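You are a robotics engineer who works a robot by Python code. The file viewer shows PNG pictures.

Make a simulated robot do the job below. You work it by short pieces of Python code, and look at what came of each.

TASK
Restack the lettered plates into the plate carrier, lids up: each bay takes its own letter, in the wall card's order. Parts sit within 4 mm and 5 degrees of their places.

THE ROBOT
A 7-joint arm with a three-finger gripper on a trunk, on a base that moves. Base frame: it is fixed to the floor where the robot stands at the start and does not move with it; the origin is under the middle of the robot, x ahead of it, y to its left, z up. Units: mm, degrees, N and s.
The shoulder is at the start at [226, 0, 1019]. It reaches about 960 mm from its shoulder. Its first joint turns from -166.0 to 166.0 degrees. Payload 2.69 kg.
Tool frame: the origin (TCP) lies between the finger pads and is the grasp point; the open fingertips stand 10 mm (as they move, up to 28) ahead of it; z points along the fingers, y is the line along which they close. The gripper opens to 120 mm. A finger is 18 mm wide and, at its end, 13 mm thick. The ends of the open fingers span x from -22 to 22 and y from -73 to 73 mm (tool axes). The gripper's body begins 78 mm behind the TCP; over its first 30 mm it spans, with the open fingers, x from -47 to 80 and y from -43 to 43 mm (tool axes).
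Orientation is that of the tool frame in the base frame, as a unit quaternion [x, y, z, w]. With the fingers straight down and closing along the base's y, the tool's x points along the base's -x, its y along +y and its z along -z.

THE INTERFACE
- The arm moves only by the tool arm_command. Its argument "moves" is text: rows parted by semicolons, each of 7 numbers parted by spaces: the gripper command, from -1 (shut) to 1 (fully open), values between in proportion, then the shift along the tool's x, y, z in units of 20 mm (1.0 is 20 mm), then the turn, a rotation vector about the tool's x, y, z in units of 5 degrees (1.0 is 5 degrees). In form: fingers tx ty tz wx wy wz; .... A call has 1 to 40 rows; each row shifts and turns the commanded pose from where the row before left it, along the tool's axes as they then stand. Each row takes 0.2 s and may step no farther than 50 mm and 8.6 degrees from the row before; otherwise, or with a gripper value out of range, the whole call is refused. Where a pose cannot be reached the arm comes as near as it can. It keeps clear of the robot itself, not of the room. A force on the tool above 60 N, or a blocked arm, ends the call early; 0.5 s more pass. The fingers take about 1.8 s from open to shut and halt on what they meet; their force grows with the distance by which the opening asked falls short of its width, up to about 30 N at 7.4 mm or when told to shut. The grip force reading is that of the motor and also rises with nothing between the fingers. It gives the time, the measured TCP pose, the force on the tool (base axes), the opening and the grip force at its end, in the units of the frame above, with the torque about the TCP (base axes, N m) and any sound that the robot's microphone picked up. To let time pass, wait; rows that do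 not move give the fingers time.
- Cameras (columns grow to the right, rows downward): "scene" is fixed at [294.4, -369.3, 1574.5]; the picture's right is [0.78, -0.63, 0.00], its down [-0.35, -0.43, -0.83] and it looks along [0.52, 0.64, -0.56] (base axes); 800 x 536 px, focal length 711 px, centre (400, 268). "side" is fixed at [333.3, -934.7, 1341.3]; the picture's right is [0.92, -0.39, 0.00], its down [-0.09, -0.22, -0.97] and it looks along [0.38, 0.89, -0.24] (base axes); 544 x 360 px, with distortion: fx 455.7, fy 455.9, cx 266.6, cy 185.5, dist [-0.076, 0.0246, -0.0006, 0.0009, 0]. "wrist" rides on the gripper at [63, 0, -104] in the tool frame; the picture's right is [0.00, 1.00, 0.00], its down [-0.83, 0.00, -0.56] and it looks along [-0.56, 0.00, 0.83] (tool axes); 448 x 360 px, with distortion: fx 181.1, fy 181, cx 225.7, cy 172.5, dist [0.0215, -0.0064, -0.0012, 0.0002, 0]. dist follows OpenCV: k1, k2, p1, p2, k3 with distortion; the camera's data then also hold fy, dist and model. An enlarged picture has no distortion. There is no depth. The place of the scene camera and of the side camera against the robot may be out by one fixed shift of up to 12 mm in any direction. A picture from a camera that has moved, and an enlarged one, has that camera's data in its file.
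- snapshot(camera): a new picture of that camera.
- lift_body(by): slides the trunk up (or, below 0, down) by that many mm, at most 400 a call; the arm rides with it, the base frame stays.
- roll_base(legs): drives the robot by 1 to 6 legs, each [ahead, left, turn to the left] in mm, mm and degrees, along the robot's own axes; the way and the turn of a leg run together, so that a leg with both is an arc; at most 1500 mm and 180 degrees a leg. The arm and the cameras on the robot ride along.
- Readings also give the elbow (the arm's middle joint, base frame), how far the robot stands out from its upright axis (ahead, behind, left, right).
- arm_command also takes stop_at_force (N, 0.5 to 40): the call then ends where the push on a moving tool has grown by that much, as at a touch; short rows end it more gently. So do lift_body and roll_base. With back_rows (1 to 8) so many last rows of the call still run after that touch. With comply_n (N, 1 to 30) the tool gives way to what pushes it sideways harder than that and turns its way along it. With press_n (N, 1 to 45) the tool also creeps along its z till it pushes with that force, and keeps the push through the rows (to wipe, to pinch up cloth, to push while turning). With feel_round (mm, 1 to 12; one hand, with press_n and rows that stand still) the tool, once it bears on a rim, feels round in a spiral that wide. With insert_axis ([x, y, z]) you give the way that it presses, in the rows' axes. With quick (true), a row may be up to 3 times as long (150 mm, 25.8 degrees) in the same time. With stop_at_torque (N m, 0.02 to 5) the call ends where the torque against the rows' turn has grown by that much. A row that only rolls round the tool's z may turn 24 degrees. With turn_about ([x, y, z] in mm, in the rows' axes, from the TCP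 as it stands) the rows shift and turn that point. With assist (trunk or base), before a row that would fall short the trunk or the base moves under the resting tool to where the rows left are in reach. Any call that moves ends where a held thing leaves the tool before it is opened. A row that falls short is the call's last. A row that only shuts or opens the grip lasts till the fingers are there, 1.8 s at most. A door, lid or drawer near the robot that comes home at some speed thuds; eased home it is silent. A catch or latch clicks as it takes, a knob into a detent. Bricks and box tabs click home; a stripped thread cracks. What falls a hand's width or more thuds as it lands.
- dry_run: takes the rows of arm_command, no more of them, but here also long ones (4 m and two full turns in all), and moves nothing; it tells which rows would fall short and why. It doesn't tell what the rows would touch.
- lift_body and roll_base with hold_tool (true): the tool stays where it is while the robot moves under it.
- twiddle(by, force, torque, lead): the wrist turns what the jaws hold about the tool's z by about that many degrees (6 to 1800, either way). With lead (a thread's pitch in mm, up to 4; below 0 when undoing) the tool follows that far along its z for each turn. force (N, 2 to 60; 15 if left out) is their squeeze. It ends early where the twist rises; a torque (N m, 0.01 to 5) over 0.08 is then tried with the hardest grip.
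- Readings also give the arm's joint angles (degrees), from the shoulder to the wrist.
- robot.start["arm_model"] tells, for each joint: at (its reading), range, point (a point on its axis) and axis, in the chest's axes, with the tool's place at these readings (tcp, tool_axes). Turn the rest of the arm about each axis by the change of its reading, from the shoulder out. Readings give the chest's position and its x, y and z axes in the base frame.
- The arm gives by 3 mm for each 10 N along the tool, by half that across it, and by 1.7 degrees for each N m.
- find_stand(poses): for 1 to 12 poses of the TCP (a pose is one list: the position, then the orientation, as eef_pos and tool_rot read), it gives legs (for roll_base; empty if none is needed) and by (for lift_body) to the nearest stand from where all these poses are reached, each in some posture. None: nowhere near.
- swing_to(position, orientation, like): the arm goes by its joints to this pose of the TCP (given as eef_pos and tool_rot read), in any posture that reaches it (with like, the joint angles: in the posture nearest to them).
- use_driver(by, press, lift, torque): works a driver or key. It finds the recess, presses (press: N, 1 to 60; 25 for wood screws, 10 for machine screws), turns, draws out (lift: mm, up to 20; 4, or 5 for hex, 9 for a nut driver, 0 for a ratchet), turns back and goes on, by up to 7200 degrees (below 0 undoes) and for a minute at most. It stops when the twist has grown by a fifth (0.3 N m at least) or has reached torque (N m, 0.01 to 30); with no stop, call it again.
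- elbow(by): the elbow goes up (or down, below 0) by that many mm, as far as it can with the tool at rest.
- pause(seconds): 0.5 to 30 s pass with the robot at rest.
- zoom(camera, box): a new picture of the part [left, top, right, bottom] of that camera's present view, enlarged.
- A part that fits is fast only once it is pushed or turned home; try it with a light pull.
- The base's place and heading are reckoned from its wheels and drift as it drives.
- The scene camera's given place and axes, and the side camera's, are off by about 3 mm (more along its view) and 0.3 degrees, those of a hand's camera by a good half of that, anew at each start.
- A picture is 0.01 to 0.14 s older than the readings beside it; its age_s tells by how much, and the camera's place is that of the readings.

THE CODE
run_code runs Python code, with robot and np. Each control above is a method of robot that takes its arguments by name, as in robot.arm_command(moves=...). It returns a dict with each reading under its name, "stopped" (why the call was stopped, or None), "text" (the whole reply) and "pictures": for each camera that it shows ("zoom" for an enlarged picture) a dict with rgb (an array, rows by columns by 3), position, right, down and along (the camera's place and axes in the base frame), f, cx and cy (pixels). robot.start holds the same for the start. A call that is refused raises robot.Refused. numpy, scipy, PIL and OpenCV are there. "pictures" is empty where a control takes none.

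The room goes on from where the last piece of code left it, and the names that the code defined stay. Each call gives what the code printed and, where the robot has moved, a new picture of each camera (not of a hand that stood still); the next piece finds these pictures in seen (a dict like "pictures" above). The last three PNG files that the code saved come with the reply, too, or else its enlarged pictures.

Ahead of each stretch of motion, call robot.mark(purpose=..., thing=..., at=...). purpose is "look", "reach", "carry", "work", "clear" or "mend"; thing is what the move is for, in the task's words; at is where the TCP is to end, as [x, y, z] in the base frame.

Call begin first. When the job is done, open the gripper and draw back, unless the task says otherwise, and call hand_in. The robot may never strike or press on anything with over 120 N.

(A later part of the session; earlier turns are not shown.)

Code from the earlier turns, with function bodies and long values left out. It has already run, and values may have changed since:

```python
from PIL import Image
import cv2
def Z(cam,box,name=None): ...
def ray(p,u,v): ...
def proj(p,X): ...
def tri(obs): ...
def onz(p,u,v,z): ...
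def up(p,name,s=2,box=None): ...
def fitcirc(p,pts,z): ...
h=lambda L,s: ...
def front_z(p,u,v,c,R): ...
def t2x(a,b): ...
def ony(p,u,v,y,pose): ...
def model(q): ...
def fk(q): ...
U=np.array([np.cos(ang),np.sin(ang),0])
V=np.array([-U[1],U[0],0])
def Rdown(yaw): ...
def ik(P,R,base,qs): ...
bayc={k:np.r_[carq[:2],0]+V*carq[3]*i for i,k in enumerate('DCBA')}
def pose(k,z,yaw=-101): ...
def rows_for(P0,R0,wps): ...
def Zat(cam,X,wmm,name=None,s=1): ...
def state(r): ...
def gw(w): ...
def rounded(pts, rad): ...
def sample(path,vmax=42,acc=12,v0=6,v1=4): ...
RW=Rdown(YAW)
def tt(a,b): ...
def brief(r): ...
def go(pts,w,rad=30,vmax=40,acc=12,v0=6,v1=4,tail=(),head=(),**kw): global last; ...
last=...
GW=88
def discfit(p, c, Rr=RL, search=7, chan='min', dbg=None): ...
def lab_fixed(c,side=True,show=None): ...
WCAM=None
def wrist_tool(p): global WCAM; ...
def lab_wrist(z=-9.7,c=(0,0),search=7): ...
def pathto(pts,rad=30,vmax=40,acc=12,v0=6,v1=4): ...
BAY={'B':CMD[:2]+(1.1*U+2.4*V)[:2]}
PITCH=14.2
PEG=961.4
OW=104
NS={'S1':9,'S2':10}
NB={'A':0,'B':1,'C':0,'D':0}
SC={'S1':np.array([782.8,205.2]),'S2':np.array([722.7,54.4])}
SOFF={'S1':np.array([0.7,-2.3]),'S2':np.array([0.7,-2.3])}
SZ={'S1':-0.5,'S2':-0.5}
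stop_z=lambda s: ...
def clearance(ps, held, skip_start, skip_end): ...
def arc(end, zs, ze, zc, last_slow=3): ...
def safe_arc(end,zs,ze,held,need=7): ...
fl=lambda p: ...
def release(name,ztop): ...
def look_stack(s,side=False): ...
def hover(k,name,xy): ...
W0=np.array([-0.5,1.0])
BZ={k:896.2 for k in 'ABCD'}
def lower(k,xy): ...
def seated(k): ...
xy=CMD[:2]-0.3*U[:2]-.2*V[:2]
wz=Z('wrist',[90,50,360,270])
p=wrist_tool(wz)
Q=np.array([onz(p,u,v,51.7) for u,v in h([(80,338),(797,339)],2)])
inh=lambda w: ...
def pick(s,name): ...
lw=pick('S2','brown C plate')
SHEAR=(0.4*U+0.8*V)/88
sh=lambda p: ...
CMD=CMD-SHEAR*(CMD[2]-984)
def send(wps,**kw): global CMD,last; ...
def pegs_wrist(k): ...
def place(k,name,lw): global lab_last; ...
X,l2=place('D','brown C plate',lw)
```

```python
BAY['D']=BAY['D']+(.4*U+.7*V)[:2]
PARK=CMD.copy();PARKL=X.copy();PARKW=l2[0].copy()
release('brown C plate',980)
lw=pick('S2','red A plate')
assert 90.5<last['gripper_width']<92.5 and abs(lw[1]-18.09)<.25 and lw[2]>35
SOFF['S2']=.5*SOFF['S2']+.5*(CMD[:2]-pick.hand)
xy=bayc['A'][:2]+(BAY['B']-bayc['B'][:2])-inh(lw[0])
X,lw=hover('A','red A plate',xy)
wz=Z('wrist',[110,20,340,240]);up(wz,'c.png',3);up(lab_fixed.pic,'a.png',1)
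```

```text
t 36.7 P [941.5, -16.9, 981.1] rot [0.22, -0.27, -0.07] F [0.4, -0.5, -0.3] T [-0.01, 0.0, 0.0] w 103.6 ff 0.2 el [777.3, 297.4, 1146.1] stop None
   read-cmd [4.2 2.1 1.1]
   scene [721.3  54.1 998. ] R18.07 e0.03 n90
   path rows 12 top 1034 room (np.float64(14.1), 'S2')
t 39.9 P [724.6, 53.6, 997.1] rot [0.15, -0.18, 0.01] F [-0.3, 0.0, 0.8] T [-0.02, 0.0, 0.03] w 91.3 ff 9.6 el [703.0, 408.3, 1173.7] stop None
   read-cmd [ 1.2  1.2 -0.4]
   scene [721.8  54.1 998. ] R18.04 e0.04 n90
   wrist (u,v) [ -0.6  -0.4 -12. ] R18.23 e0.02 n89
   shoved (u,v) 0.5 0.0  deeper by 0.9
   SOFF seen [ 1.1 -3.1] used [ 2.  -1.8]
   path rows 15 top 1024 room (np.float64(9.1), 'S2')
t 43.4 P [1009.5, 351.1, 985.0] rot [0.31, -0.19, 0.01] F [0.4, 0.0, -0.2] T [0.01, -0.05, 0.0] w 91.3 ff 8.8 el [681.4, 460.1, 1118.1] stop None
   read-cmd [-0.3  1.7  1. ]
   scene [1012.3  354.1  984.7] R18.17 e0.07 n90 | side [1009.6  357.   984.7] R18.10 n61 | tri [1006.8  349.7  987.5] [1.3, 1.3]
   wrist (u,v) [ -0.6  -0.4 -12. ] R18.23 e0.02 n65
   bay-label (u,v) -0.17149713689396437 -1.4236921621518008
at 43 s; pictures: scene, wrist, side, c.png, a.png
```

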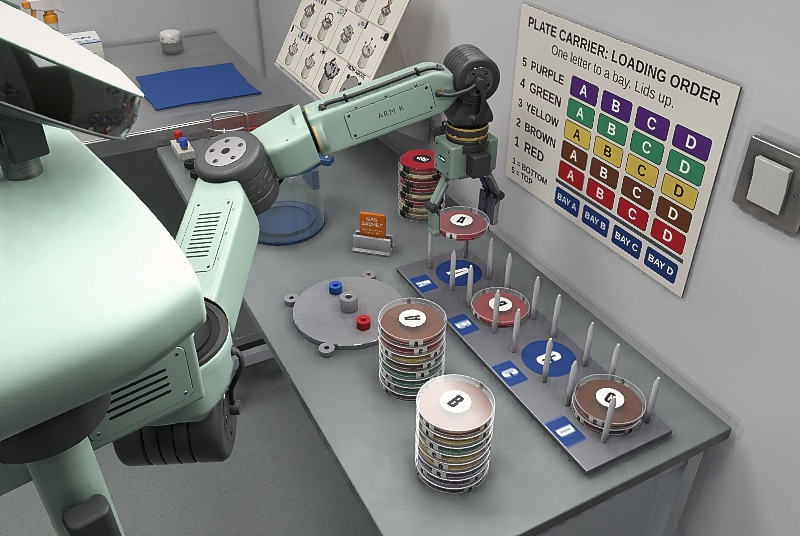

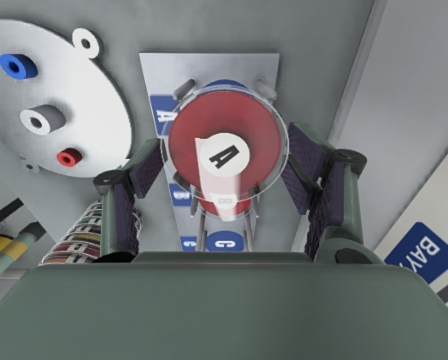

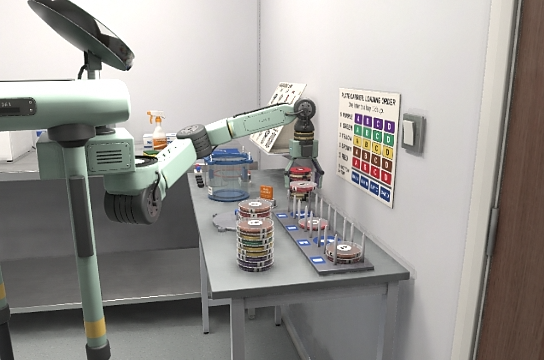

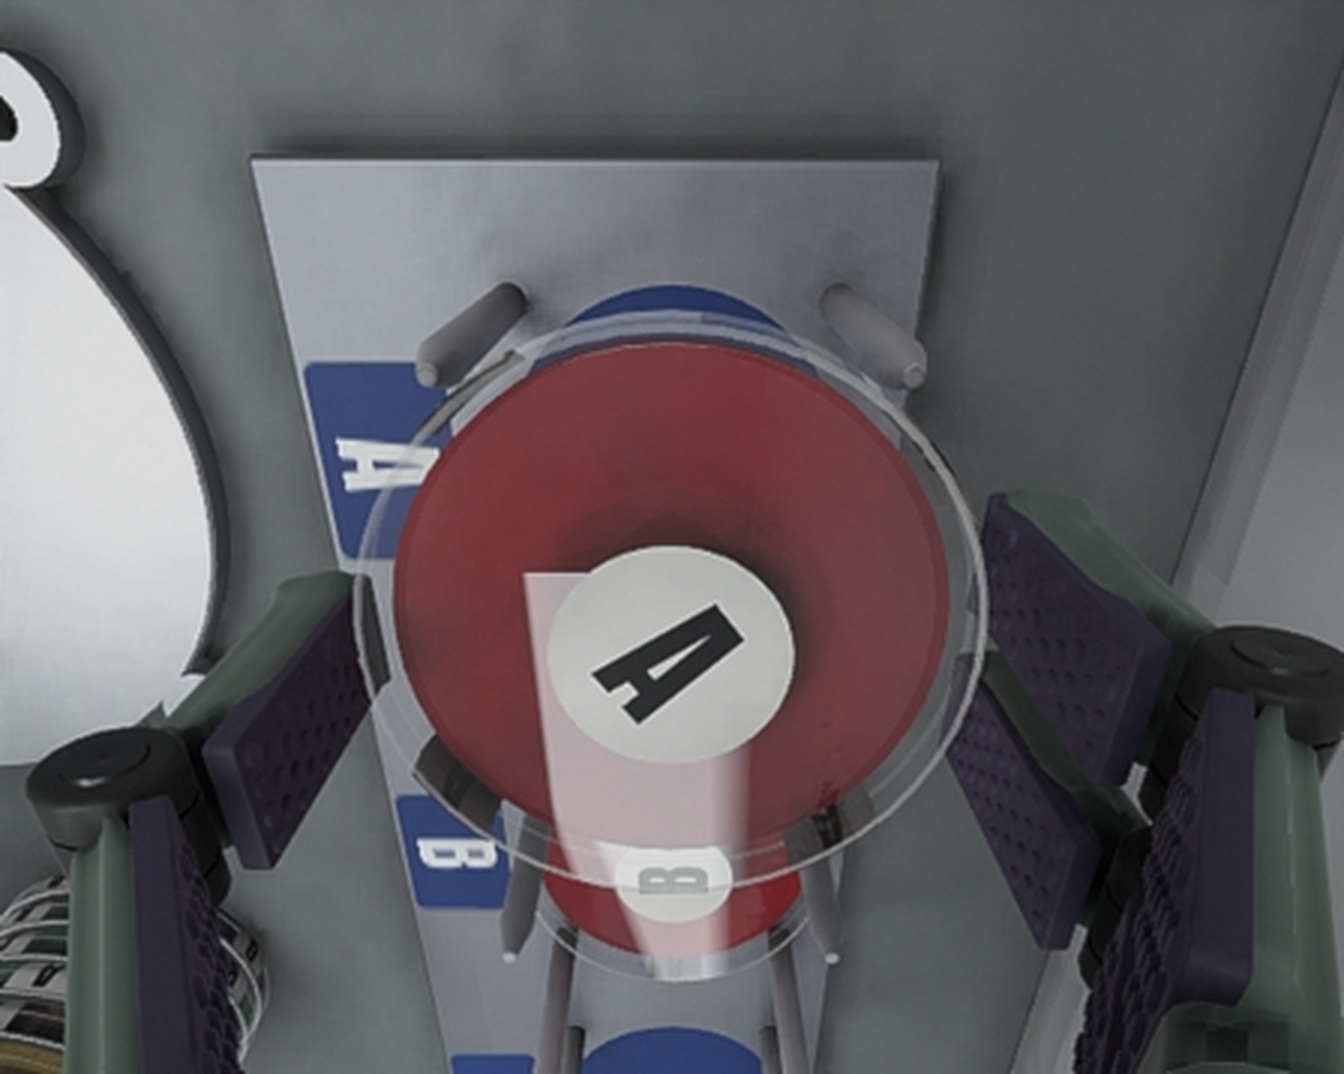

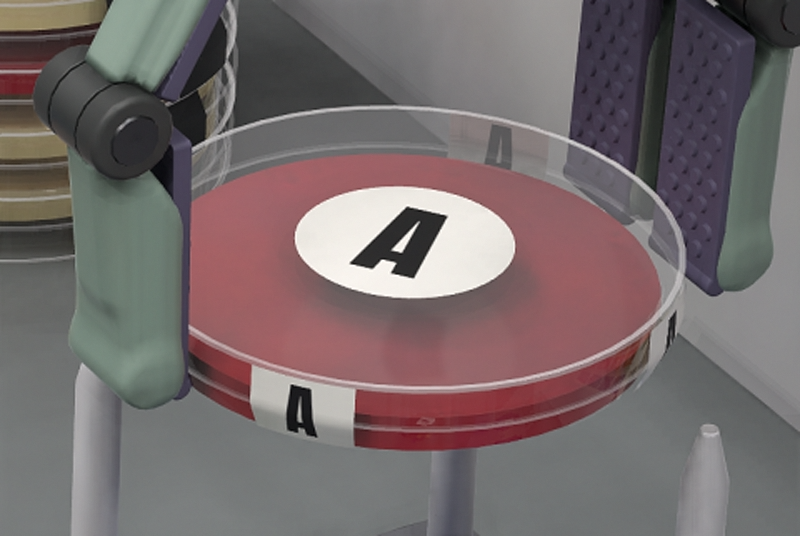

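```python
def lab_wrist(z=-12,c=(0,0),search=7):
    p=wrist_tool(Z('wrist',[165,100,285,200]));cc,r,e,n=discfit(p,[*c,z],Rr=18.1,search=search)
    if n>55: cc=WCAM['position']+(cc-WCAM['position'])*18.09/r
    else: r=18.09
    print('   wrist (u,v,z)',cc,'R%.2f e%.2f n%d'%(r,e,n));lab_wrist.pic=p;return cc,r,n
lw=lab_wrist()
xy=CMD[:2]+(-.2*U-1.1*V)[:2];BAY['A']=xy+inh(lw[0])
BZ['A']=894.7
X,l2=lower('A',xy);lab_last=l2[0];BZ['A']=895.6
Image.fromarray(pegs_wrist('A')).resize((896,720),Image.LANCZOS).save('c.png');up(lab_fixed.pic,'a.png',1)
```

```text
wrist (u,v,z) [ -0.6   0.1 -11.1] R18.23 e0.02 n65
t 45.4 P [1010.3, 347.8, 896.2] rot [0.22, -0.27, -0.07] F [0.0, -0.1, 0.5] T [0.0, 0.02, 0.01] w 91.3 ff 9.2 el [677.0, 475.8, 1075.9] stop None
   read-cmd [1.5 0.2 1.5]
   scene [1010.3  349.5  897.4] R18.11 e0.06 n63 | side [1006.4  347.6  897.4] R18.03 n43 | tri [1007.8  348.1  898. ] [1.3, 1.3]
   wrist (u,v,z) [ -0.9  -0.5 -12. ] R18.09 e0.06 n51
   label-bay (u,v) 1.4 -0.0
at 45 s; pictures: scene, wrist, side, c.png, a.png
```

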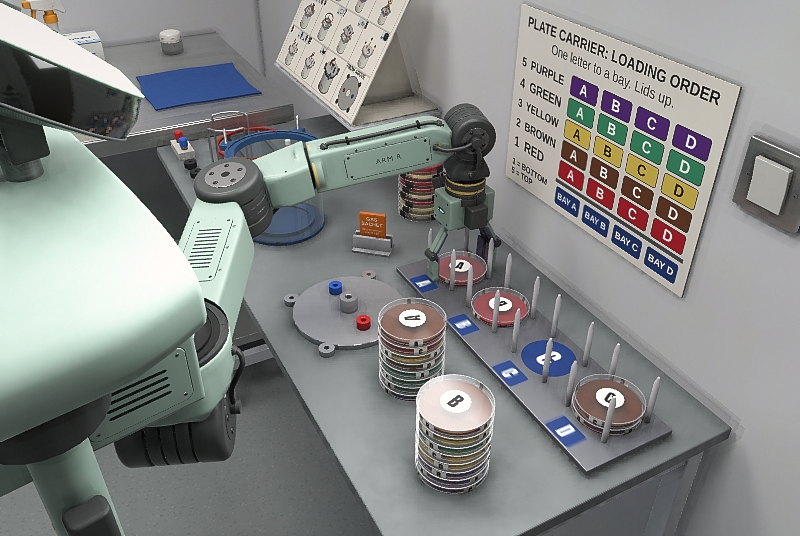

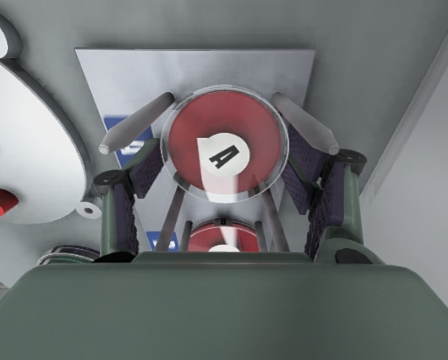

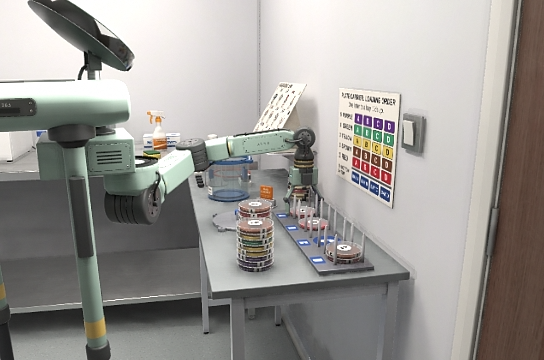

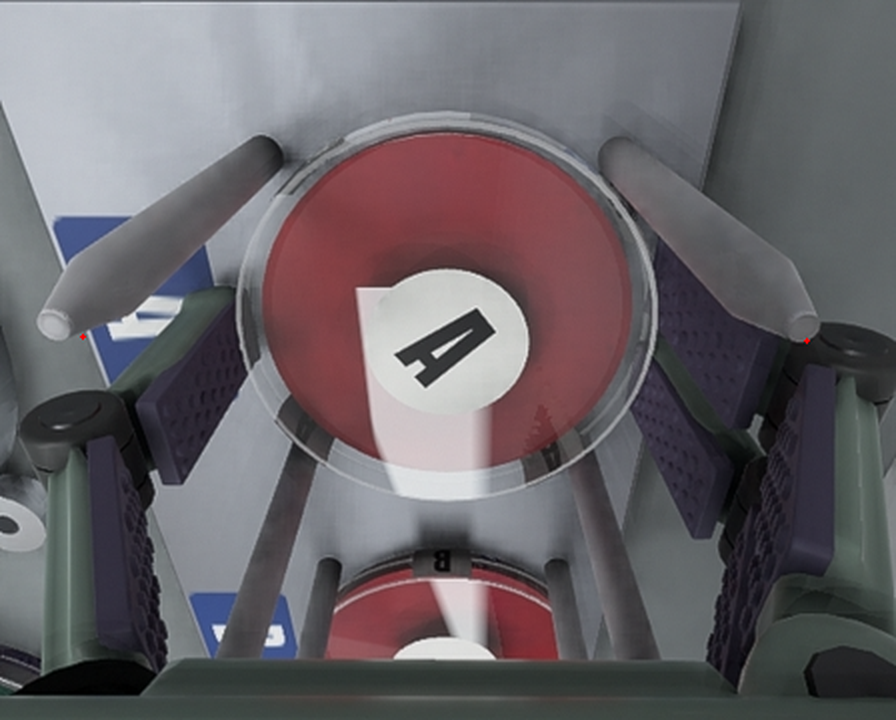

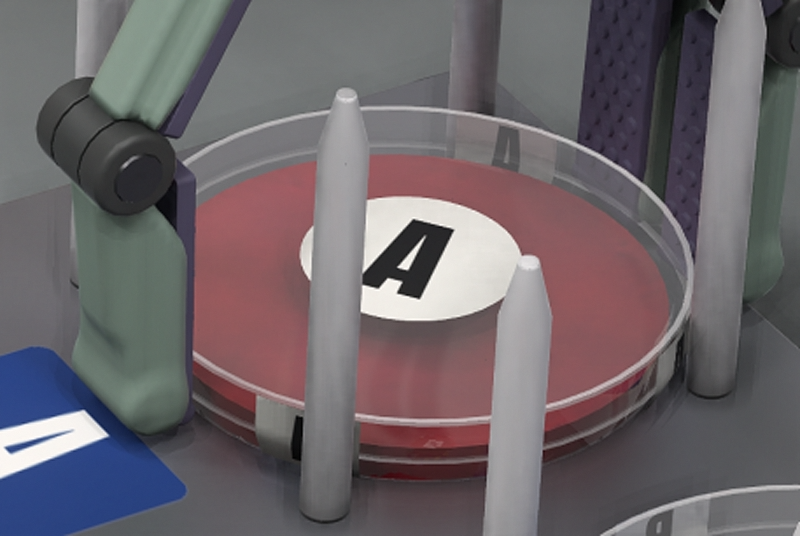

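```python
BAY['A']=BAY['A']+(-.9*U+.4*V)[:2]
def pick_ok(s,name):
    lw=pick(s,name)
    assert 90.3<last['gripper_width']<92.7 and last['finger_force']>5, 'grip'
    assert abs(lw[1]-18.09)<.33 and lw[2]>35 and abs(lw[0][1]-1)<3.5, 'label'
    SOFF[s]=.6*SOFF[s]+.4*(CMD[:2]-pick.hand)
    SZ[s]+=0.3*(lw[1]-18.09)/18.09*116.8
    return lw
def place(k,name,lw):
    global lab_last
    dep=np.clip((lw[1]-18.09)/18.09*116.8,-1.5,1.5)
    end=np.r_[BAY[k]-inh(lw[0]),BZ[k]+PITCH*NB[k]-dep]
    ps=safe_arc(end,CMD[2]+10,986,True)
    robot.mark(purpose='carry',thing=name,at=fl(end))
    send([(GW,p) for p in ps]);assert last['stopped'] is None
    NB[k]+=1;X,l2=seated(k);lab_last=l2[0]
    d=X[:2]-bayc[k][:2];dz=X[2]-(883.2+PITCH*NB[k]+{'A':.5,'B':.2,'C':-.1,'D':-.4}[k]);print('   dz %.1f'%dz)
    assert np.linalg.norm(d)<3.3 and abs(dz)<2.2 and np.linalg.norm(last['wrist_force'])<6,'seat'
    BAY[k]=BAY[k]-0.35*(d-0.3*V[:2])
    return X,l2
shots=[]
def shot(): shots.append(np.array(Image.fromarray(lab_fixed.pic['rgb']).resize((400,268),Image.LANCZOS)))
def sheet():
    global shots
    while len(shots)%2: shots.append(np.zeros_like(shots[0]))
    Image.fromarray(np.vstack([np.hstack(shots[i:i+2]) for i in range(0,len(shots),2)])).save('a.png');shots=[]
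release('red A plate',980)
lw=pick_ok('S1','brown A plate');shot()
place('A','brown A plate',lw);shot()
release('brown A plate',980)
lw=pick_ok('S1','red C plate');shot();sheet()
```

```text
t 47.6 P [1010.0, 349.0, 978.9] rot [0.22, -0.27, -0.07] F [-0.3, 0.1, -0.2] T [0.01, 0.01, -0.02] w 104.8 ff 0.0 el [681.4, 459.3, 1113.8] stop None
   read-cmd [ 0.6  0.7 -1.1]
   scene [782.8 205.5 983.8] R18.11 e0.04 n90
   path rows 13 top 1019 room (np.float64(18.5), 'S1')
t 51.3 P [782.6, 201.2, 982.3] rot [0.31, -0.19, -0.07] F [-0.6, -0.6, 0.6] T [0.0, -0.01, -0.01] w 91.1 ff 9.0 el [598.2, 505.3, 1142.3] stop None
   read-cmd [ 0.3 -1.1 -1. ]
   scene [781.9 205.7 983.8] R18.09 e0.04 n90
   wrist (u,v,z) [ -0.7   1.7 -11.6] R18.15 e0.01 n89
   shoved (u,v) -1.0 0.0  deeper by 0.4
   SOFF seen [ 0.4 -2.7] used [-0.6 -3.2]
   path rows 17 top 1009 room (np.float64(8.8), 'S1')
t 55.1 P [1009.3, 348.6, 911.0] rot [0.31, -0.19, -0.07] F [0.2, 0.2, -0.1] T [0.0, 0.02, 0.0] w 91.1 ff 9.3 el [675.7, 474.9, 1078.2] stop None
   read-cmd [1.5 1.9 1.6]
   scene [1008.8  350.9  911.6] R18.09 e0.05 n76 | side [1005.   349.2  911.6] R17.99 n61 | tri [1006.2  349.5  912.2] [1.2, 1.2]
   wrist (u,v,z) [ -0.8   1.4 -12. ] R18.09 e0.05 n51
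   label-bay (u,v) -0.3 1.0
   dz 0.1
t 57.2 P [1009.6, 348.9, 979.9] rot [0.4, -0.12, 0.1] F [0.1, -1.3, 0.1] T [-0.02, 0.01, 0.03] w 104.7 ff 0.0 el [678.4, 460.7, 1114.8] stop None
   read-cmd [ 1.3  1.7 -0.1]
   scene [782.5 206.3 969.6] R18.11 e0.06 n90
   path rows 12 top 1005 room (np.float64(17.9), 'S1')
t 61.1 P [782.3, 204.1, 970.0] rot [0.32, -0.03, 0.01] F [-0.1, -1.2, 0.0] T [-0.03, 0.01, -0.01] w 91.6 ff 11.5 el [598.1, 505.7, 1134.2] stop None
   read-cmd [0.  0.9 0.8]
   scene [781.8 206.5 969.6] R18.09 e0.04 n90
   wrist (u,v,z) [ -0.5   1.2 -13.6] R17.85 e0.01 n89
   shoved (u,v) -0.8 0.0  deeper by -1.6
   SOFF seen [ 0.6 -3. ] used [-0.2 -3. ]
at 61 s; pictures: scene, wrist, side, a.png
```

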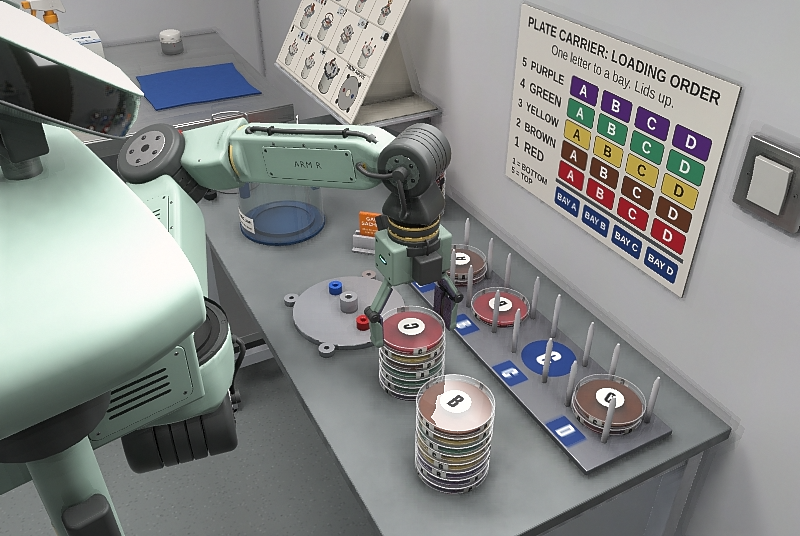

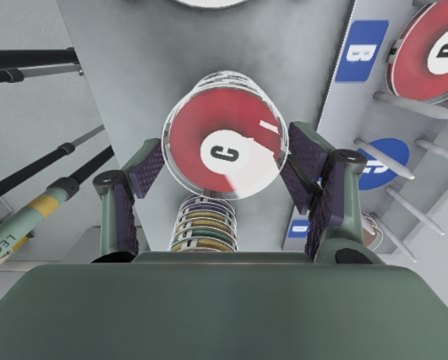

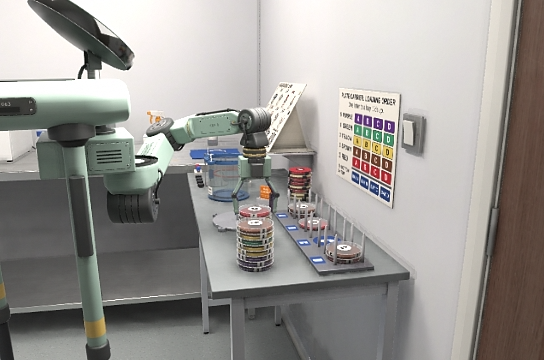

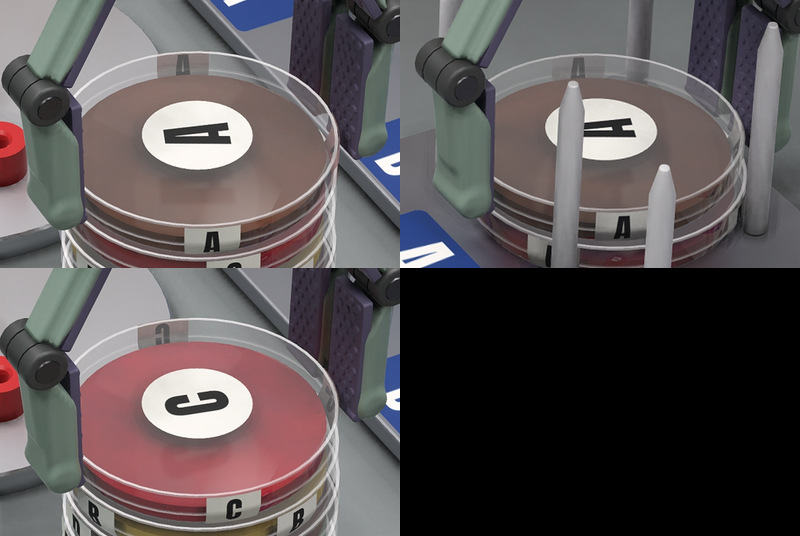

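```python
BAY['C']=(BAY['B']+BAY['D'])/2;print({k:(BAY[k]-bayc[k][:2]).round(1).tolist() for k in BAY})
place('C','red C plate',lw);shot()
release('red C plate',980)
def pick_bay(k,name,end):
    ps=safe_arc(end,CMD[2],980,False)
    robot.mark(purpose='reach',thing=name,at=fl(end))
    send([(OW,p) for p in ps]+[(OW,end),(GW,end)]);assert last['stopped'] is None
    X,lw=seated(k);NB[k]-=1;return lw
lw=pick_bay('D','brown C plate',np.r_[PARK[:2]+inh(PARKW),910.2]);shot();sheet()
```

```text
{'B': [3.0, -0.4], 'D': [2.6, 0.0], 'A': [2.0, -0.6], 'C': [2.8, -0.2]}
   path rows 16 top 1002 room (np.float64(10.4), 'S1')
t 64.6 P [963.4, 106.5, 898.7] rot [0.5, 0.11, 0.1] F [0.0, -0.7, -0.4] T [0.01, -0.05, -0.01] w 91.6 ff 11.8 el [741.8, 391.5, 1115.4] stop None
   read-cmd [2.  2.3 1. ]
   scene [961.1 106.3 897.4] R18.05 e0.04 n78 | side [959.  105.1 897.4] R18.01 n71 | tri [960.2 106.1 897.3] [0.6, 0.6]
   wrist (u,v,z) [ -0.9   1.8 -12. ] R18.09 e0.11 n48
   label-bay (u,v) 0.8 1.0
   dz 0.0
t 66.6 P [962.3, 107.1, 979.7] rot [0.31, -0.19, 0.01] F [-0.2, -1.1, 0.1] T [0.03, -0.04, 0.02] w 103.9 ff 0.0 el [737.2, 380.6, 1149.4] stop None
   read-cmd [ 0.4  2.3 -0.3]
   path rows 12 top 996 room (99, None)
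t 70.5 P [938.7, -16.3, 909.9] rot [0.32, -0.03, 0.1] F [-0.5, 0.0, 0.0] T [-0.03, -0.02, 0.0] w 91.7 ff 10.6 el [778.4, 306.0, 1125.5] stop None
   read-cmd [ 1.5  1.3 -0.3]
   scene [934.5 -17.  911.6] R18.02 e0.03 n83 | side [933.1 -18.3 911.6] R17.96 n69 | tri [934.3 -16.9 911.2] [0.3, 0.3]
   wrist (u,v,z) [ -0.6  -0.3 -11.7] R18.13 e0.02 n69
   label-bay (u,v) -1.2 -0.7
at 71 s; pictures: scene, wrist, side, a.png
```

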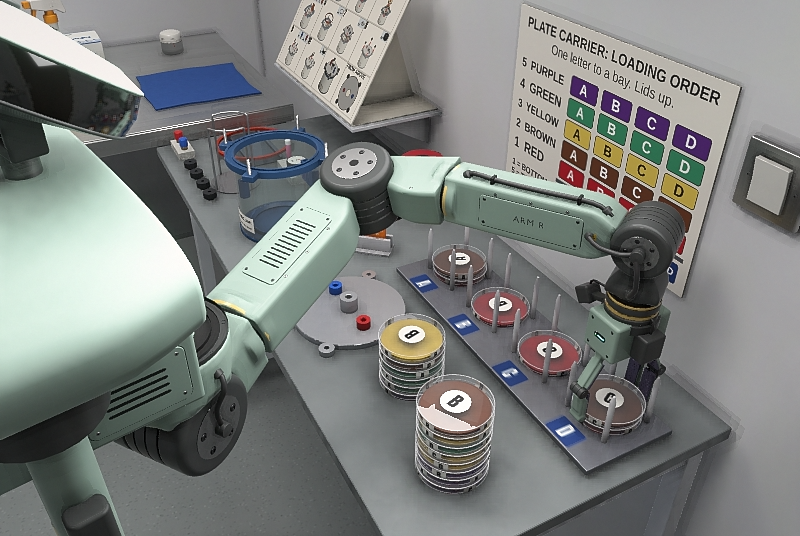

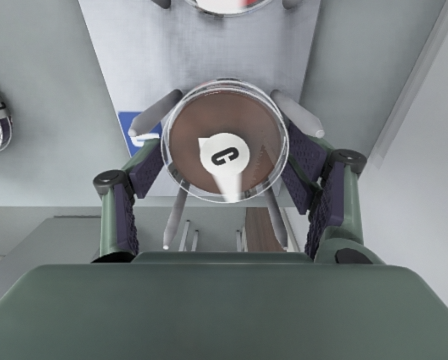

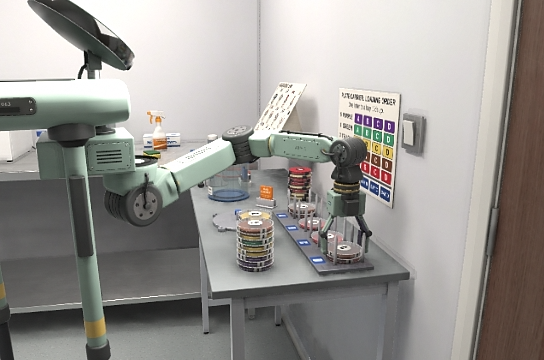

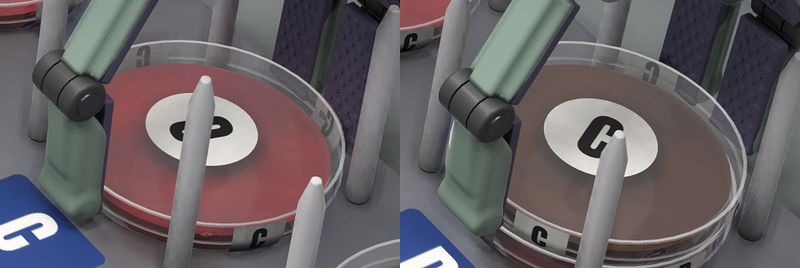

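```python
def place(k,name,lw,zs=None):
    global lab_last
    dep=np.clip((lw[1]-18.09)/18.09*116.8,-1.5,1.5)
    end=np.r_[BAY[k]-inh(lw[0]),BZ[k]+PITCH*NB[k]-dep]
    ps=safe_arc(end,zs or CMD[2]+10,986,True)
    robot.mark(purpose='carry',thing=name,at=fl(end))
    send([(GW,p) for p in ps]);assert last['stopped'] is None
    NB[k]+=1;X,l2=seated(k);lab_last=l2[0]
    d=X[:2]-bayc[k][:2];dz=X[2]-(883.2+PITCH*NB[k]+{'A':.5,'B':.2,'C':-.1,'D':-.4}[k]);print('   dz %.1f'%dz)
    assert np.linalg.norm(d)<3.3 and abs(dz)<2.2 and np.linalg.norm(last['wrist_force'])<6,'seat'
    BAY[k]=BAY[k]-0.35*(d-0.3*V[:2])
    return X,l2
def move(s,k,name):
    print('==',name)
    lw=pick_ok(s,name);shot();place(k,name,lw);shot();release(name,980)
place('C','brown C plate',lw,zs=982);shot();release('brown C plate',980)
move('S2','B','brown B plate');sheet()
```

```text
path rows 18 top 1008 room (np.float64(8.2), 'D_b2')
t 74.4 P [961.6, 107.3, 910.9] rot [0.4, -0.12, 0.1] F [0.1, -0.1, 0.3] T [0.07, 0.01, 0.01] w 91.7 ff 11.2 el [741.9, 390.1, 1115.8] stop None
   read-cmd [0.  1.8 0.8]
   scene [959.4 106.7 911.6] R18.04 e0.04 n83 | side [957.1 105.1 911.6] R17.98 n61 | tri [958.6 106.7 911.3] [0.6, 0.6]
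   wrist (u,v,z) [ -0.6  -0.2 -11.6] R18.16 e0.02 n60
   label-bay (u,v) -0.9 1.3
   dz -0.2
t 76.5 P [963.2, 106.4, 979.7] rot [0.4, -0.12, 0.01] F [0.5, 0.0, 0.2] T [0.01, 0.02, -0.03] w 104.2 ff 0.0 el [738.1, 378.9, 1148.5] stop None
   read-cmd [ 1.2  0.4 -0.3]
== brown B plate
   scene [721.3  53.9 983.8] R18.07 e0.03 n90
   path rows 12 top 1019 room (np.float64(14.1), 'S2')
t 80.3 P [722.9, 49.9, 982.1] rot [0.32, -0.03, 0.1] F [-0.7, -0.3, 0.5] T [-0.01, 0.0, 0.0] w 92.1 ff 11.1 el [712.4, 407.6, 1156.4] stop None
   read-cmd [ 0.1 -1.5 -1.2]
   scene [720.7  54.1 983.8] R18.05 e0.05 n90
   wrist (u,v,z) [ -0.6   3.  -11.5] R18.16 e0.02 n90
   shoved (u,v) -0.6 0.1  deeper by 0.5
   SOFF seen [ 2.4 -0.7] used [ 1.5 -2.5]
   path rows 18 top 1009 room (np.float64(8.8), 'S2')
t 84.3 P [986.1, 224.5, 909.7] rot [0.32, -0.03, 0.1] F [0.0, -0.5, 0.2] T [-0.03, 0.02, -0.03] w 92.1 ff 11.0 el [705.4, 446.3, 1092.5] stop None
   read-cmd [ 1.1  0.7 -0.2]
   scene [985.4 228.6 911.6] R18.11 e0.05 n81 | side [982.7 228.8 911.6] R18.01 n70 | tri [982.5 227.  912.9] [1.0, 1.0]
   wrist (u,v,z) [ -0.7   3.3 -10.8] R18.28 e0.06 n56
   label-bay (u,v) -0.3 0.1
   dz 1.1
t 86.4 P [987.0, 224.2, 981.9] rot [0.32, -0.03, 0.1] F [0.8, 0.9, -0.4] T [0.03, 0.01, 0.0] w 103.6 ff 0.0 el [702.7, 434.0, 1129.8] stop None
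   read-cmd [ 1.5 -0.2  1.9]
at 86 s; pictures: scene, wrist, side, a.png
```

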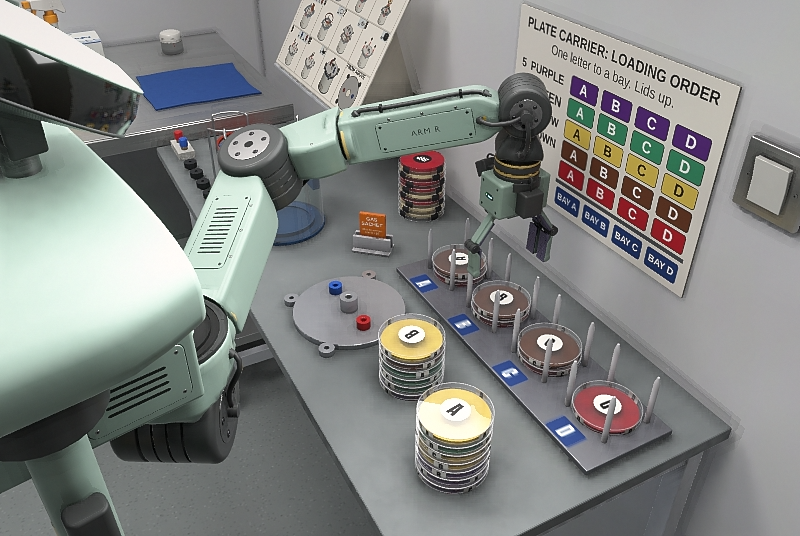

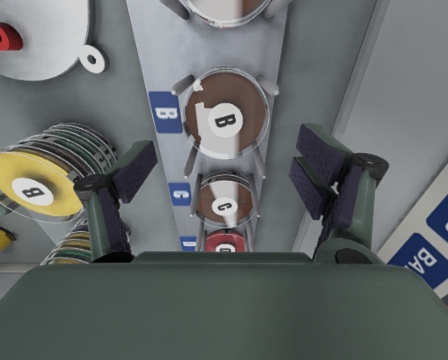

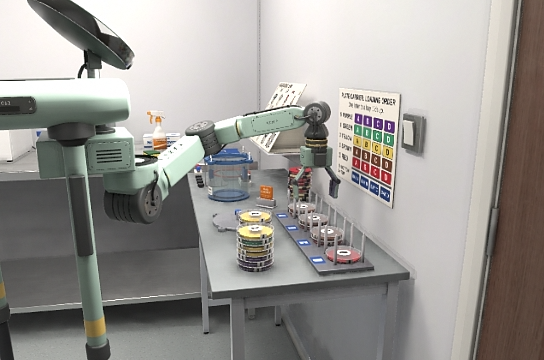

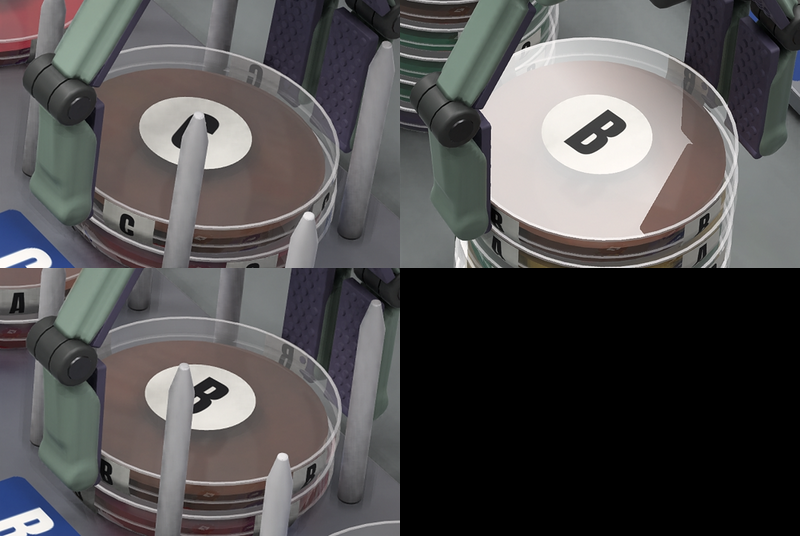

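```python
BZ['B']=895.7
move('S1','B','yellow B plate')
move('S1','D','brown D plate');sheet()
```

```text
== yellow B plate
   scene [782.6 206.4 955.4] R18.11 e0.04 n90
   path rows 11 top 996 room (np.float64(17.4), 'S1')
t 90.1 P [783.7, 202.5, 954.9] rot [0.32, -0.03, 0.1] F [0.9, -0.3, -0.4] T [-0.02, -0.05, 0.01] w 91.7 ff 11.4 el [601.3, 507.4, 1128.0] stop None
   read-cmd [ 1.1 -0.6  0.3]
   scene [782.5 206.5 955.4] R18.09 e0.04 n90
   wrist (u,v,z) [ -0.5   2.6 -11.9] R18.10 e0.01 n85
   shoved (u,v) -0.1 0.1  deeper by 0.1
   SOFF seen [ 0.5 -1.6] used [ 0.1 -3. ]
   path rows 15 top 1002 room (np.float64(11.2), 'B_f1')
t 93.4 P [986.3, 225.4, 924.2] rot [0.32, -0.03, 0.1] F [0.1, 0.7, -0.1] T [-0.02, 0.03, 0.01] w 91.7 ff 11.4 el [703.9, 441.7, 1102.1] stop None
   read-cmd [1.  1.  0.2]
   scene [984.8 228.  925.8] R18.06 e0.04 n83 | side [981.4 226.  925.8] R17.97 n62 | tri [983.  227.3 925.9] [1.0, 1.0]
   wrist (u,v,z) [ -0.7   2.4 -12. ] R18.09 e0.07 n50
   label-bay (u,v) 0.1 0.6
   dz -0.1
t 95.3 P [987.5, 225.9, 980.7] rot [0.32, -0.03, 0.01] F [-0.4, 0.0, -0.1] T [0.01, 0.02, 0.03] w 105.0 ff 0.1 el [703.9, 432.5, 1130.1] stop None
   read-cmd [1.9 1.  0.7]
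== brown D plate
   scene [783.3 206.1 941.2] R18.12 e0.04 n90
   path rows 12 top 996 room (np.float64(23.7), 'S1')
t 99.1 P [784.6, 204.9, 941.2] rot [0.32, -0.03, 0.1] F [-0.2, 0.0, 0.7] T [0.01, -0.01, 0.0] w 91.5 ff 11.7 el [601.2, 507.3, 1121.2] stop None
   read-cmd [1.2 1.6 0.8]
   scene [783.4 206.  941.2] R18.10 e0.05 n90
   wrist (u,v,z) [ -0.4   0.7 -12.1] R18.07 e0.02 n90
   shoved (u,v) 0.1 -0.0  deeper by -0.1
   SOFF seen [ 0.2 -2.7] used [ 0.3 -2.4]
   path rows 17 top 1002 room (np.float64(11.1), 'D_f1')
t 102.8 P [940.6, -15.2, 910.2] rot [0.32, -0.03, 0.1] F [0.4, 0.3, 3.3] T [0.01, 0.09, 0.0] w 91.5 ff 11.8 el [783.4, 308.0, 1118.0] stop None
   read-cmd [ 2.8  1.5 -0.3]
   scene [935.7 -15.2 911.6] R18.02 e0.03 n83 | side [934.3 -16.6 911.6] R17.96 n76 | tri [935.5 -15.1 911.1] [0.3, 0.3]
   wrist (u,v,z) [ -0.4   0.7 -12. ] R18.09 e0.02 n70
   label-bay (u,v) -0.4 1.3
   dz -0.1
t 105.0 P [939.8, -14.7, 979.2] rot [0.32, -0.03, 0.1] F [0.6, 0.4, 0.2] T [0.01, -0.02, 0.03] w 104.2 ff 0.0 el [774.8, 301.8, 1150.5] stop None
   read-cmd [ 1.6  1.4 -0.8]
at 105 s; pictures: scene, wrist, side, a.png
```

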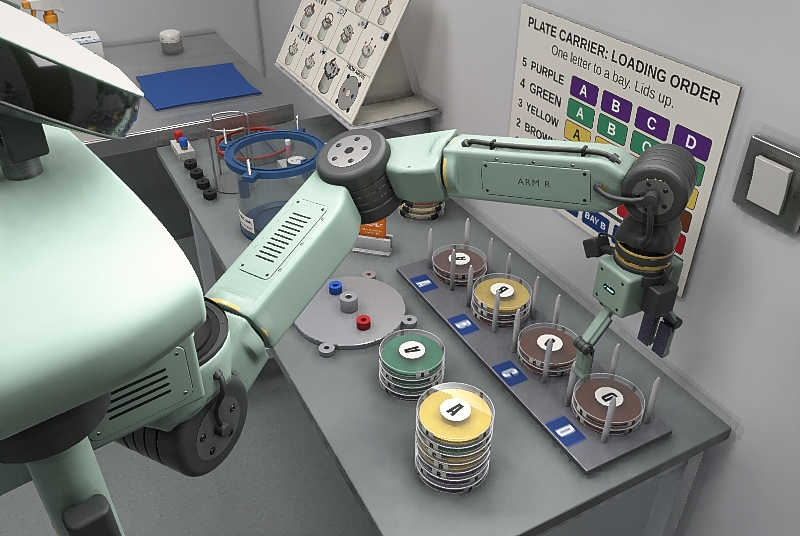

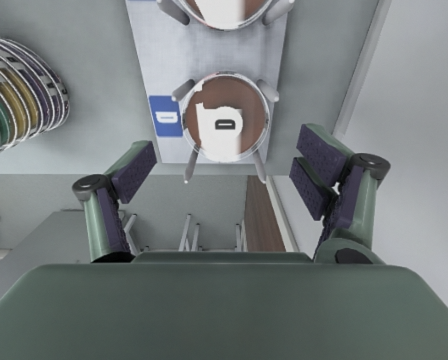

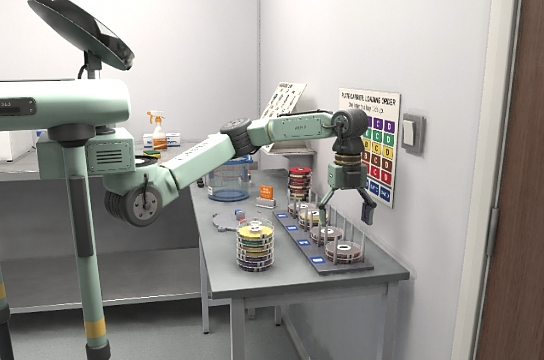

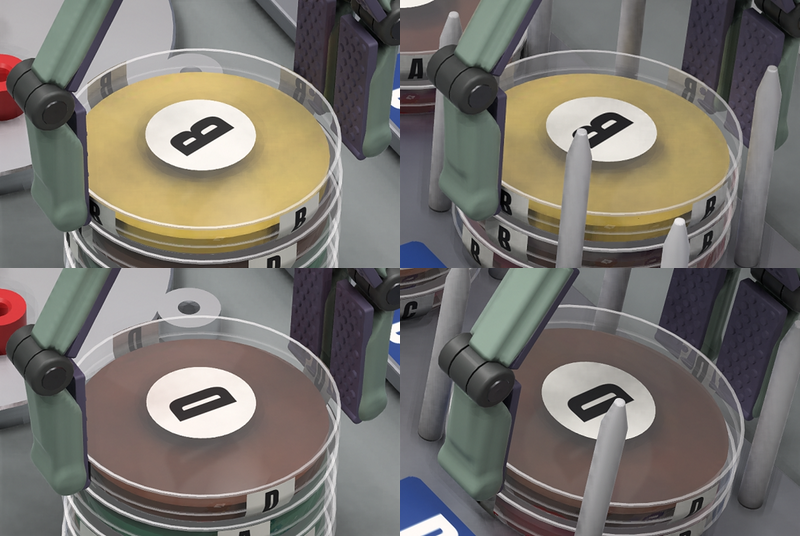

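```python
BZ['D']=896.5
move('S2','A','yellow A plate')
move('S1','A','green A plate');sheet()
```

```text
== yellow A plate
   scene [722.3  54.3 969.6] R18.07 e0.03 n90
   path rows 11 top 1005 room (np.float64(13.5), 'S2')
t 108.2 P [726.7, 52.1, 968.9] rot [0.32, -0.03, 0.1] F [0.5, 0.3, 1.3] T [0.0, -0.02, 0.0] w 91.5 ff 8.9 el [705.9, 412.4, 1166.8] stop None
   read-cmd [ 2.6 -0.3 -0.3]
   scene [723.1  54.1 969.6] R18.03 e0.03 n90
   wrist (u,v,z) [ -0.4   0.7 -12.1] R18.07 e0.02 n89
   shoved (u,v) 0.8 -0.1  deeper by -0.1
   SOFF seen [ 1.1 -1.8] used [ 1.9 -1.8]
   path rows 19 top 1002 room (np.float64(10.6), 'S2')
t 112.5 P [1007.7, 348.2, 924.5] rot [0.16, -0.02, 0.1] F [0.5, -0.2, -0.3] T [0.05, -0.02, -0.02] w 91.5 ff 9.2 el [673.1, 469.6, 1095.9] stop None
   read-cmd [-0.2  0.7  0.4]
   scene [1008.7  351.   925.8] R18.06 e0.02 n82 | side [1005.   350.4  925.8] R17.94 n61 | tri [1005.2  348.7  927.1] [1.3, 1.3]
   wrist (u,v,z) [ -0.6   0.7 -12. ] R18.09 e0.05 n49
   label-bay (u,v) -1.2 0.1
   dz 0.8
t 114.4 P [1009.1, 349.6, 979.8] rot [0.16, -0.02, 0.1] F [0.1, -0.3, 0.1] T [0.0, -0.01, 0.0] w 104.4 ff 0.1 el [678.4, 460.4, 1121.5] stop None
   read-cmd [ 0.8  1.6 -0.2]
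== green A plate
   scene [783.6 206.3 927. ] R18.13 e0.03 n90
   path rows 14 top 996 room (np.float64(23.8), 'A_b2')
t 118.6 P [783.8, 206.0, 926.6] rot [0.16, -0.02, 0.1] F [0.0, -0.4, 0.9] T [0.01, 0.0, 0.02] w 91.7 ff 11.0 el [594.0, 509.4, 1125.3] stop None
   read-cmd [0.3 2.7 0.5]
   scene [782.8 206.4 927. ] R18.11 e0.03 n90
   wrist (u,v,z) [ -0.5   0.3 -12.3] R18.04 e0.02 n89
   shoved (u,v) -0.7 -0.1  deeper by -0.3
   SOFF seen [ 0.8 -3.3] used [ 0.3 -2.6]
   path rows 16 top 1002 room (np.float64(11.3), 'A_f1')
t 122.2 P [1008.3, 350.2, 938.6] rot [0.16, -0.02, 0.1] F [0.3, 0.6, 0.6] T [0.0, 0.01, 0.02] w 91.7 ff 11.1 el [674.7, 467.7, 1104.9] stop None
   read-cmd [-0.3  2.2  0.1]
   scene [1008.7  350.6  940. ] R18.12 e0.07 n90 | side [1004.7  348.6  940. ] R18.00 n71 | tri [1006.   349.   940.6] [1.3, 1.3]
   wrist (u,v,z) [ -0.6   0.4 -12. ] R18.09 e0.04 n49
   label-bay (u,v) -0.5 0.6
   dz 0.1
t 123.9 P [1008.9, 348.6, 979.2] rot [0.16, -0.02, 0.1] F [-0.6, 0.5, -0.1] T [0.0, -0.01, -0.01] w 103.5 ff 0.0 el [677.0, 457.4, 1119.5] stop None
   read-cmd [ 0.   0.3 -0.8]
at 124 s; pictures: scene, wrist, side, a.png
```

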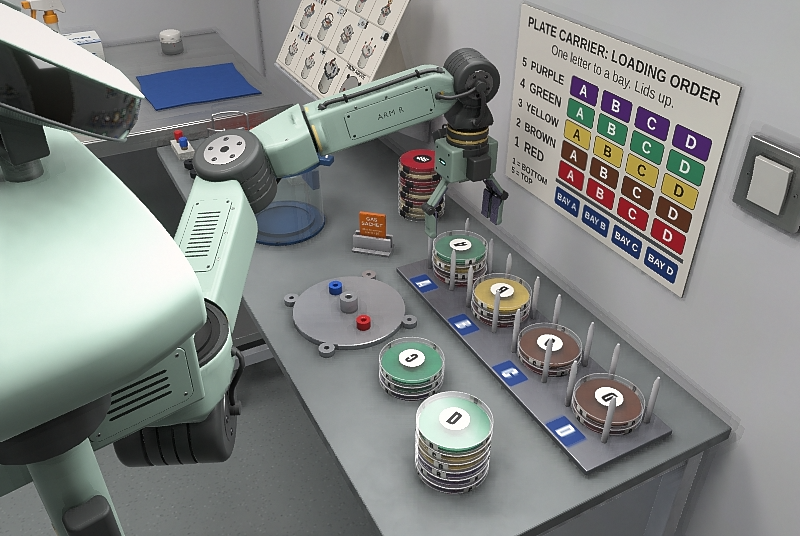

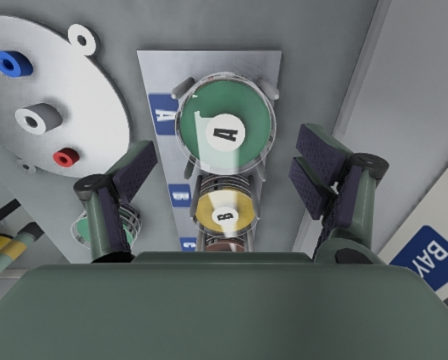

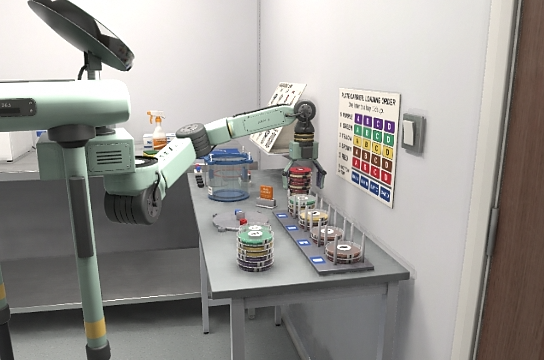

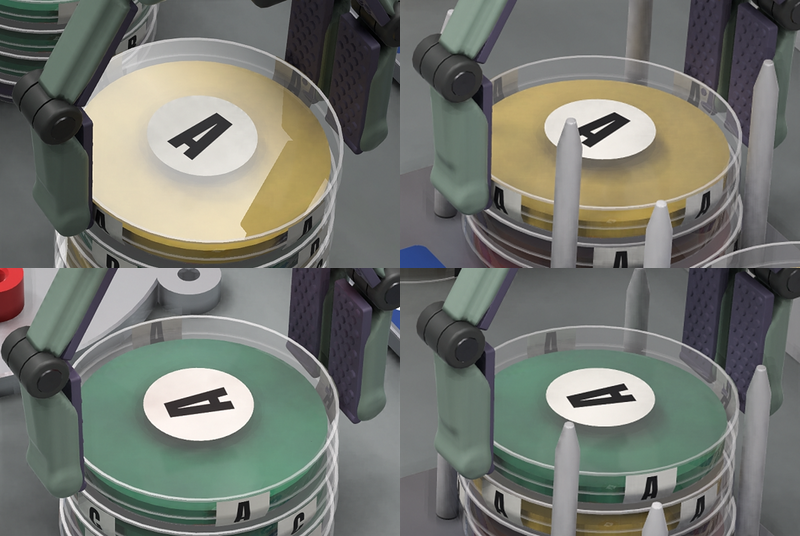

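```python
c,n=look_stack('S1');assert n>35;SC['S1']=c
lw=pick_ok('S2','green D plate');shot()
dep=np.clip((lw[1]-18.09)/18.09*116.8,-1.5,1.5)
end=np.r_[SC['S1']+SOFF['S1']-inh(lw[0]),stop_z('S1')+PITCH+SZ['S1']-dep]
ps=safe_arc(end,CMD[2]+10,end[2]+14,True)
robot.mark(purpose='carry',thing='green D plate',at=fl(end))
send([(GW,p) for p in ps]);assert last['stopped'] is None
NS['S1']+=1
ca,X,n=lab_fixed([*SC['S1'],stop_z('S1')],side=False);shot();lab_wrist();print(ca[:2]-SC['S1'])
assert np.linalg.norm(ca[:2]-SC['S1'])<3.5 and np.linalg.norm(last['wrist_force'])<6
SC['S1']=ca[:2]
release('green D plate',CMD[2]+22)
move('S2','C','yellow C plate');sheet()
```

```text
scene [782.8 206.  912.8] R18.12 e0.03 n90
   scene [721.5  54.  955.4] R18.07 e0.03 n90
   path rows 16 top 996 room (np.float64(17.7), 'S2')
t 128.5 P [724.7, 51.4, 955.0] rot [0.16, -0.02, 0.26] F [-1.1, -0.2, -0.5] T [-0.04, -0.01, -0.03] w 91.1 ff 8.4 el [708.8, 409.4, 1159.9] stop None
   read-cmd [ 1.8 -0.6 -0. ]
   scene [721.4  54.1 955.4] R18.06 e0.03 n90
   wrist (u,v,z) [ -0.6   1.9 -11.3] R18.20 e0.01 n89
   shoved (u,v) -0.1 0.1  deeper by 0.7
   SOFF seen [ 1.7 -0.9] used [ 1.6 -1.8]
   path rows 11 top 981 room (np.float64(9.8), 'S2')
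t 131.2 P [783.0, 201.4, 925.2] rot [0.16, -0.02, 0.26] F [-0.7, 0.1, -0.7] T [-0.02, 0.0, 0.02] w 91.1 ff 9.1 el [607.8, 512.8, 1095.1] stop None
   read-cmd [ 0.1 -0.3 -0.1]
   scene [782.3 205.8 927. ] R18.09 e0.04 n90
   wrist (u,v,z) [ -0.6   1.9 -11.2] R18.21 e0.01 n89
[-0.6 -0.2]
t 132.4 P [785.5, 202.4, 948.5] rot [0.16, -0.02, 0.26] F [-0.6, 0.0, -0.1] T [-0.02, -0.06, -0.01] w 104.6 ff 0.0 el [606.8, 506.4, 1106.1] stop None
   read-cmd [2.5 0.5 1.2]
== yellow C plate
   scene [722.5  54.7 941.2] R18.05 e0.04 n90
   path rows 10 top 977 room (np.float64(20.4), 'S2')
t 135.9 P [724.4, 50.9, 940.3] rot [0.16, -0.02, 0.26] F [-0.9, -1.0, 0.3] T [0.02, 0.0, 0.0] w 91.7 ff 9.6 el [708.7, 412.7, 1153.5] stop None
   read-cmd [ 0.5 -2.  -0.7]
   scene [722.3  54.6 941.2] R18.04 e0.03 n90
   wrist (u,v,z) [ -0.4   1.9 -11.4] R18.19 e0.02 n89
   shoved (u,v) -0.1 -0.1  deeper by 0.6
   SOFF seen [ 2.  -0.5] used [ 1.7 -1.4]
   path rows 16 top 1002 room (np.float64(11.4), 'C_b2')
t 139.4 P [961.5, 103.2, 924.7] rot [0.25, 0.06, 0.26] F [-0.3, 0.0, -0.1] T [-0.04, -0.04, -0.03] w 91.7 ff 9.2 el [745.9, 388.9, 1104.8] stop None
   read-cmd [0.2 0.2 0.7]
   scene [959.4 104.1 925.8] R18.03 e0.06 n84 | side [957.  102.2 925.8] R18.06 n63 | tri [958.7 104.1 925.5] [0.7, 0.7]
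   wrist (u,v,z) [ -0.6   1.5 -12. ] R18.09 e0.06 n48
   label-bay (u,v) -0.3 -1.2
   dz -0.2
t 141.2 P [962.6, 102.5, 978.9] rot [0.07, -0.09, 0.26] F [0.5, 0.6, -0.4] T [-0.01, 0.0, 0.0] w 104.7 ff 0.0 el [746.2, 381.3, 1130.1] stop None
   read-cmd [ 0.9 -1.  -1.1]
at 141 s; pictures: scene, wrist, side, a.png
```

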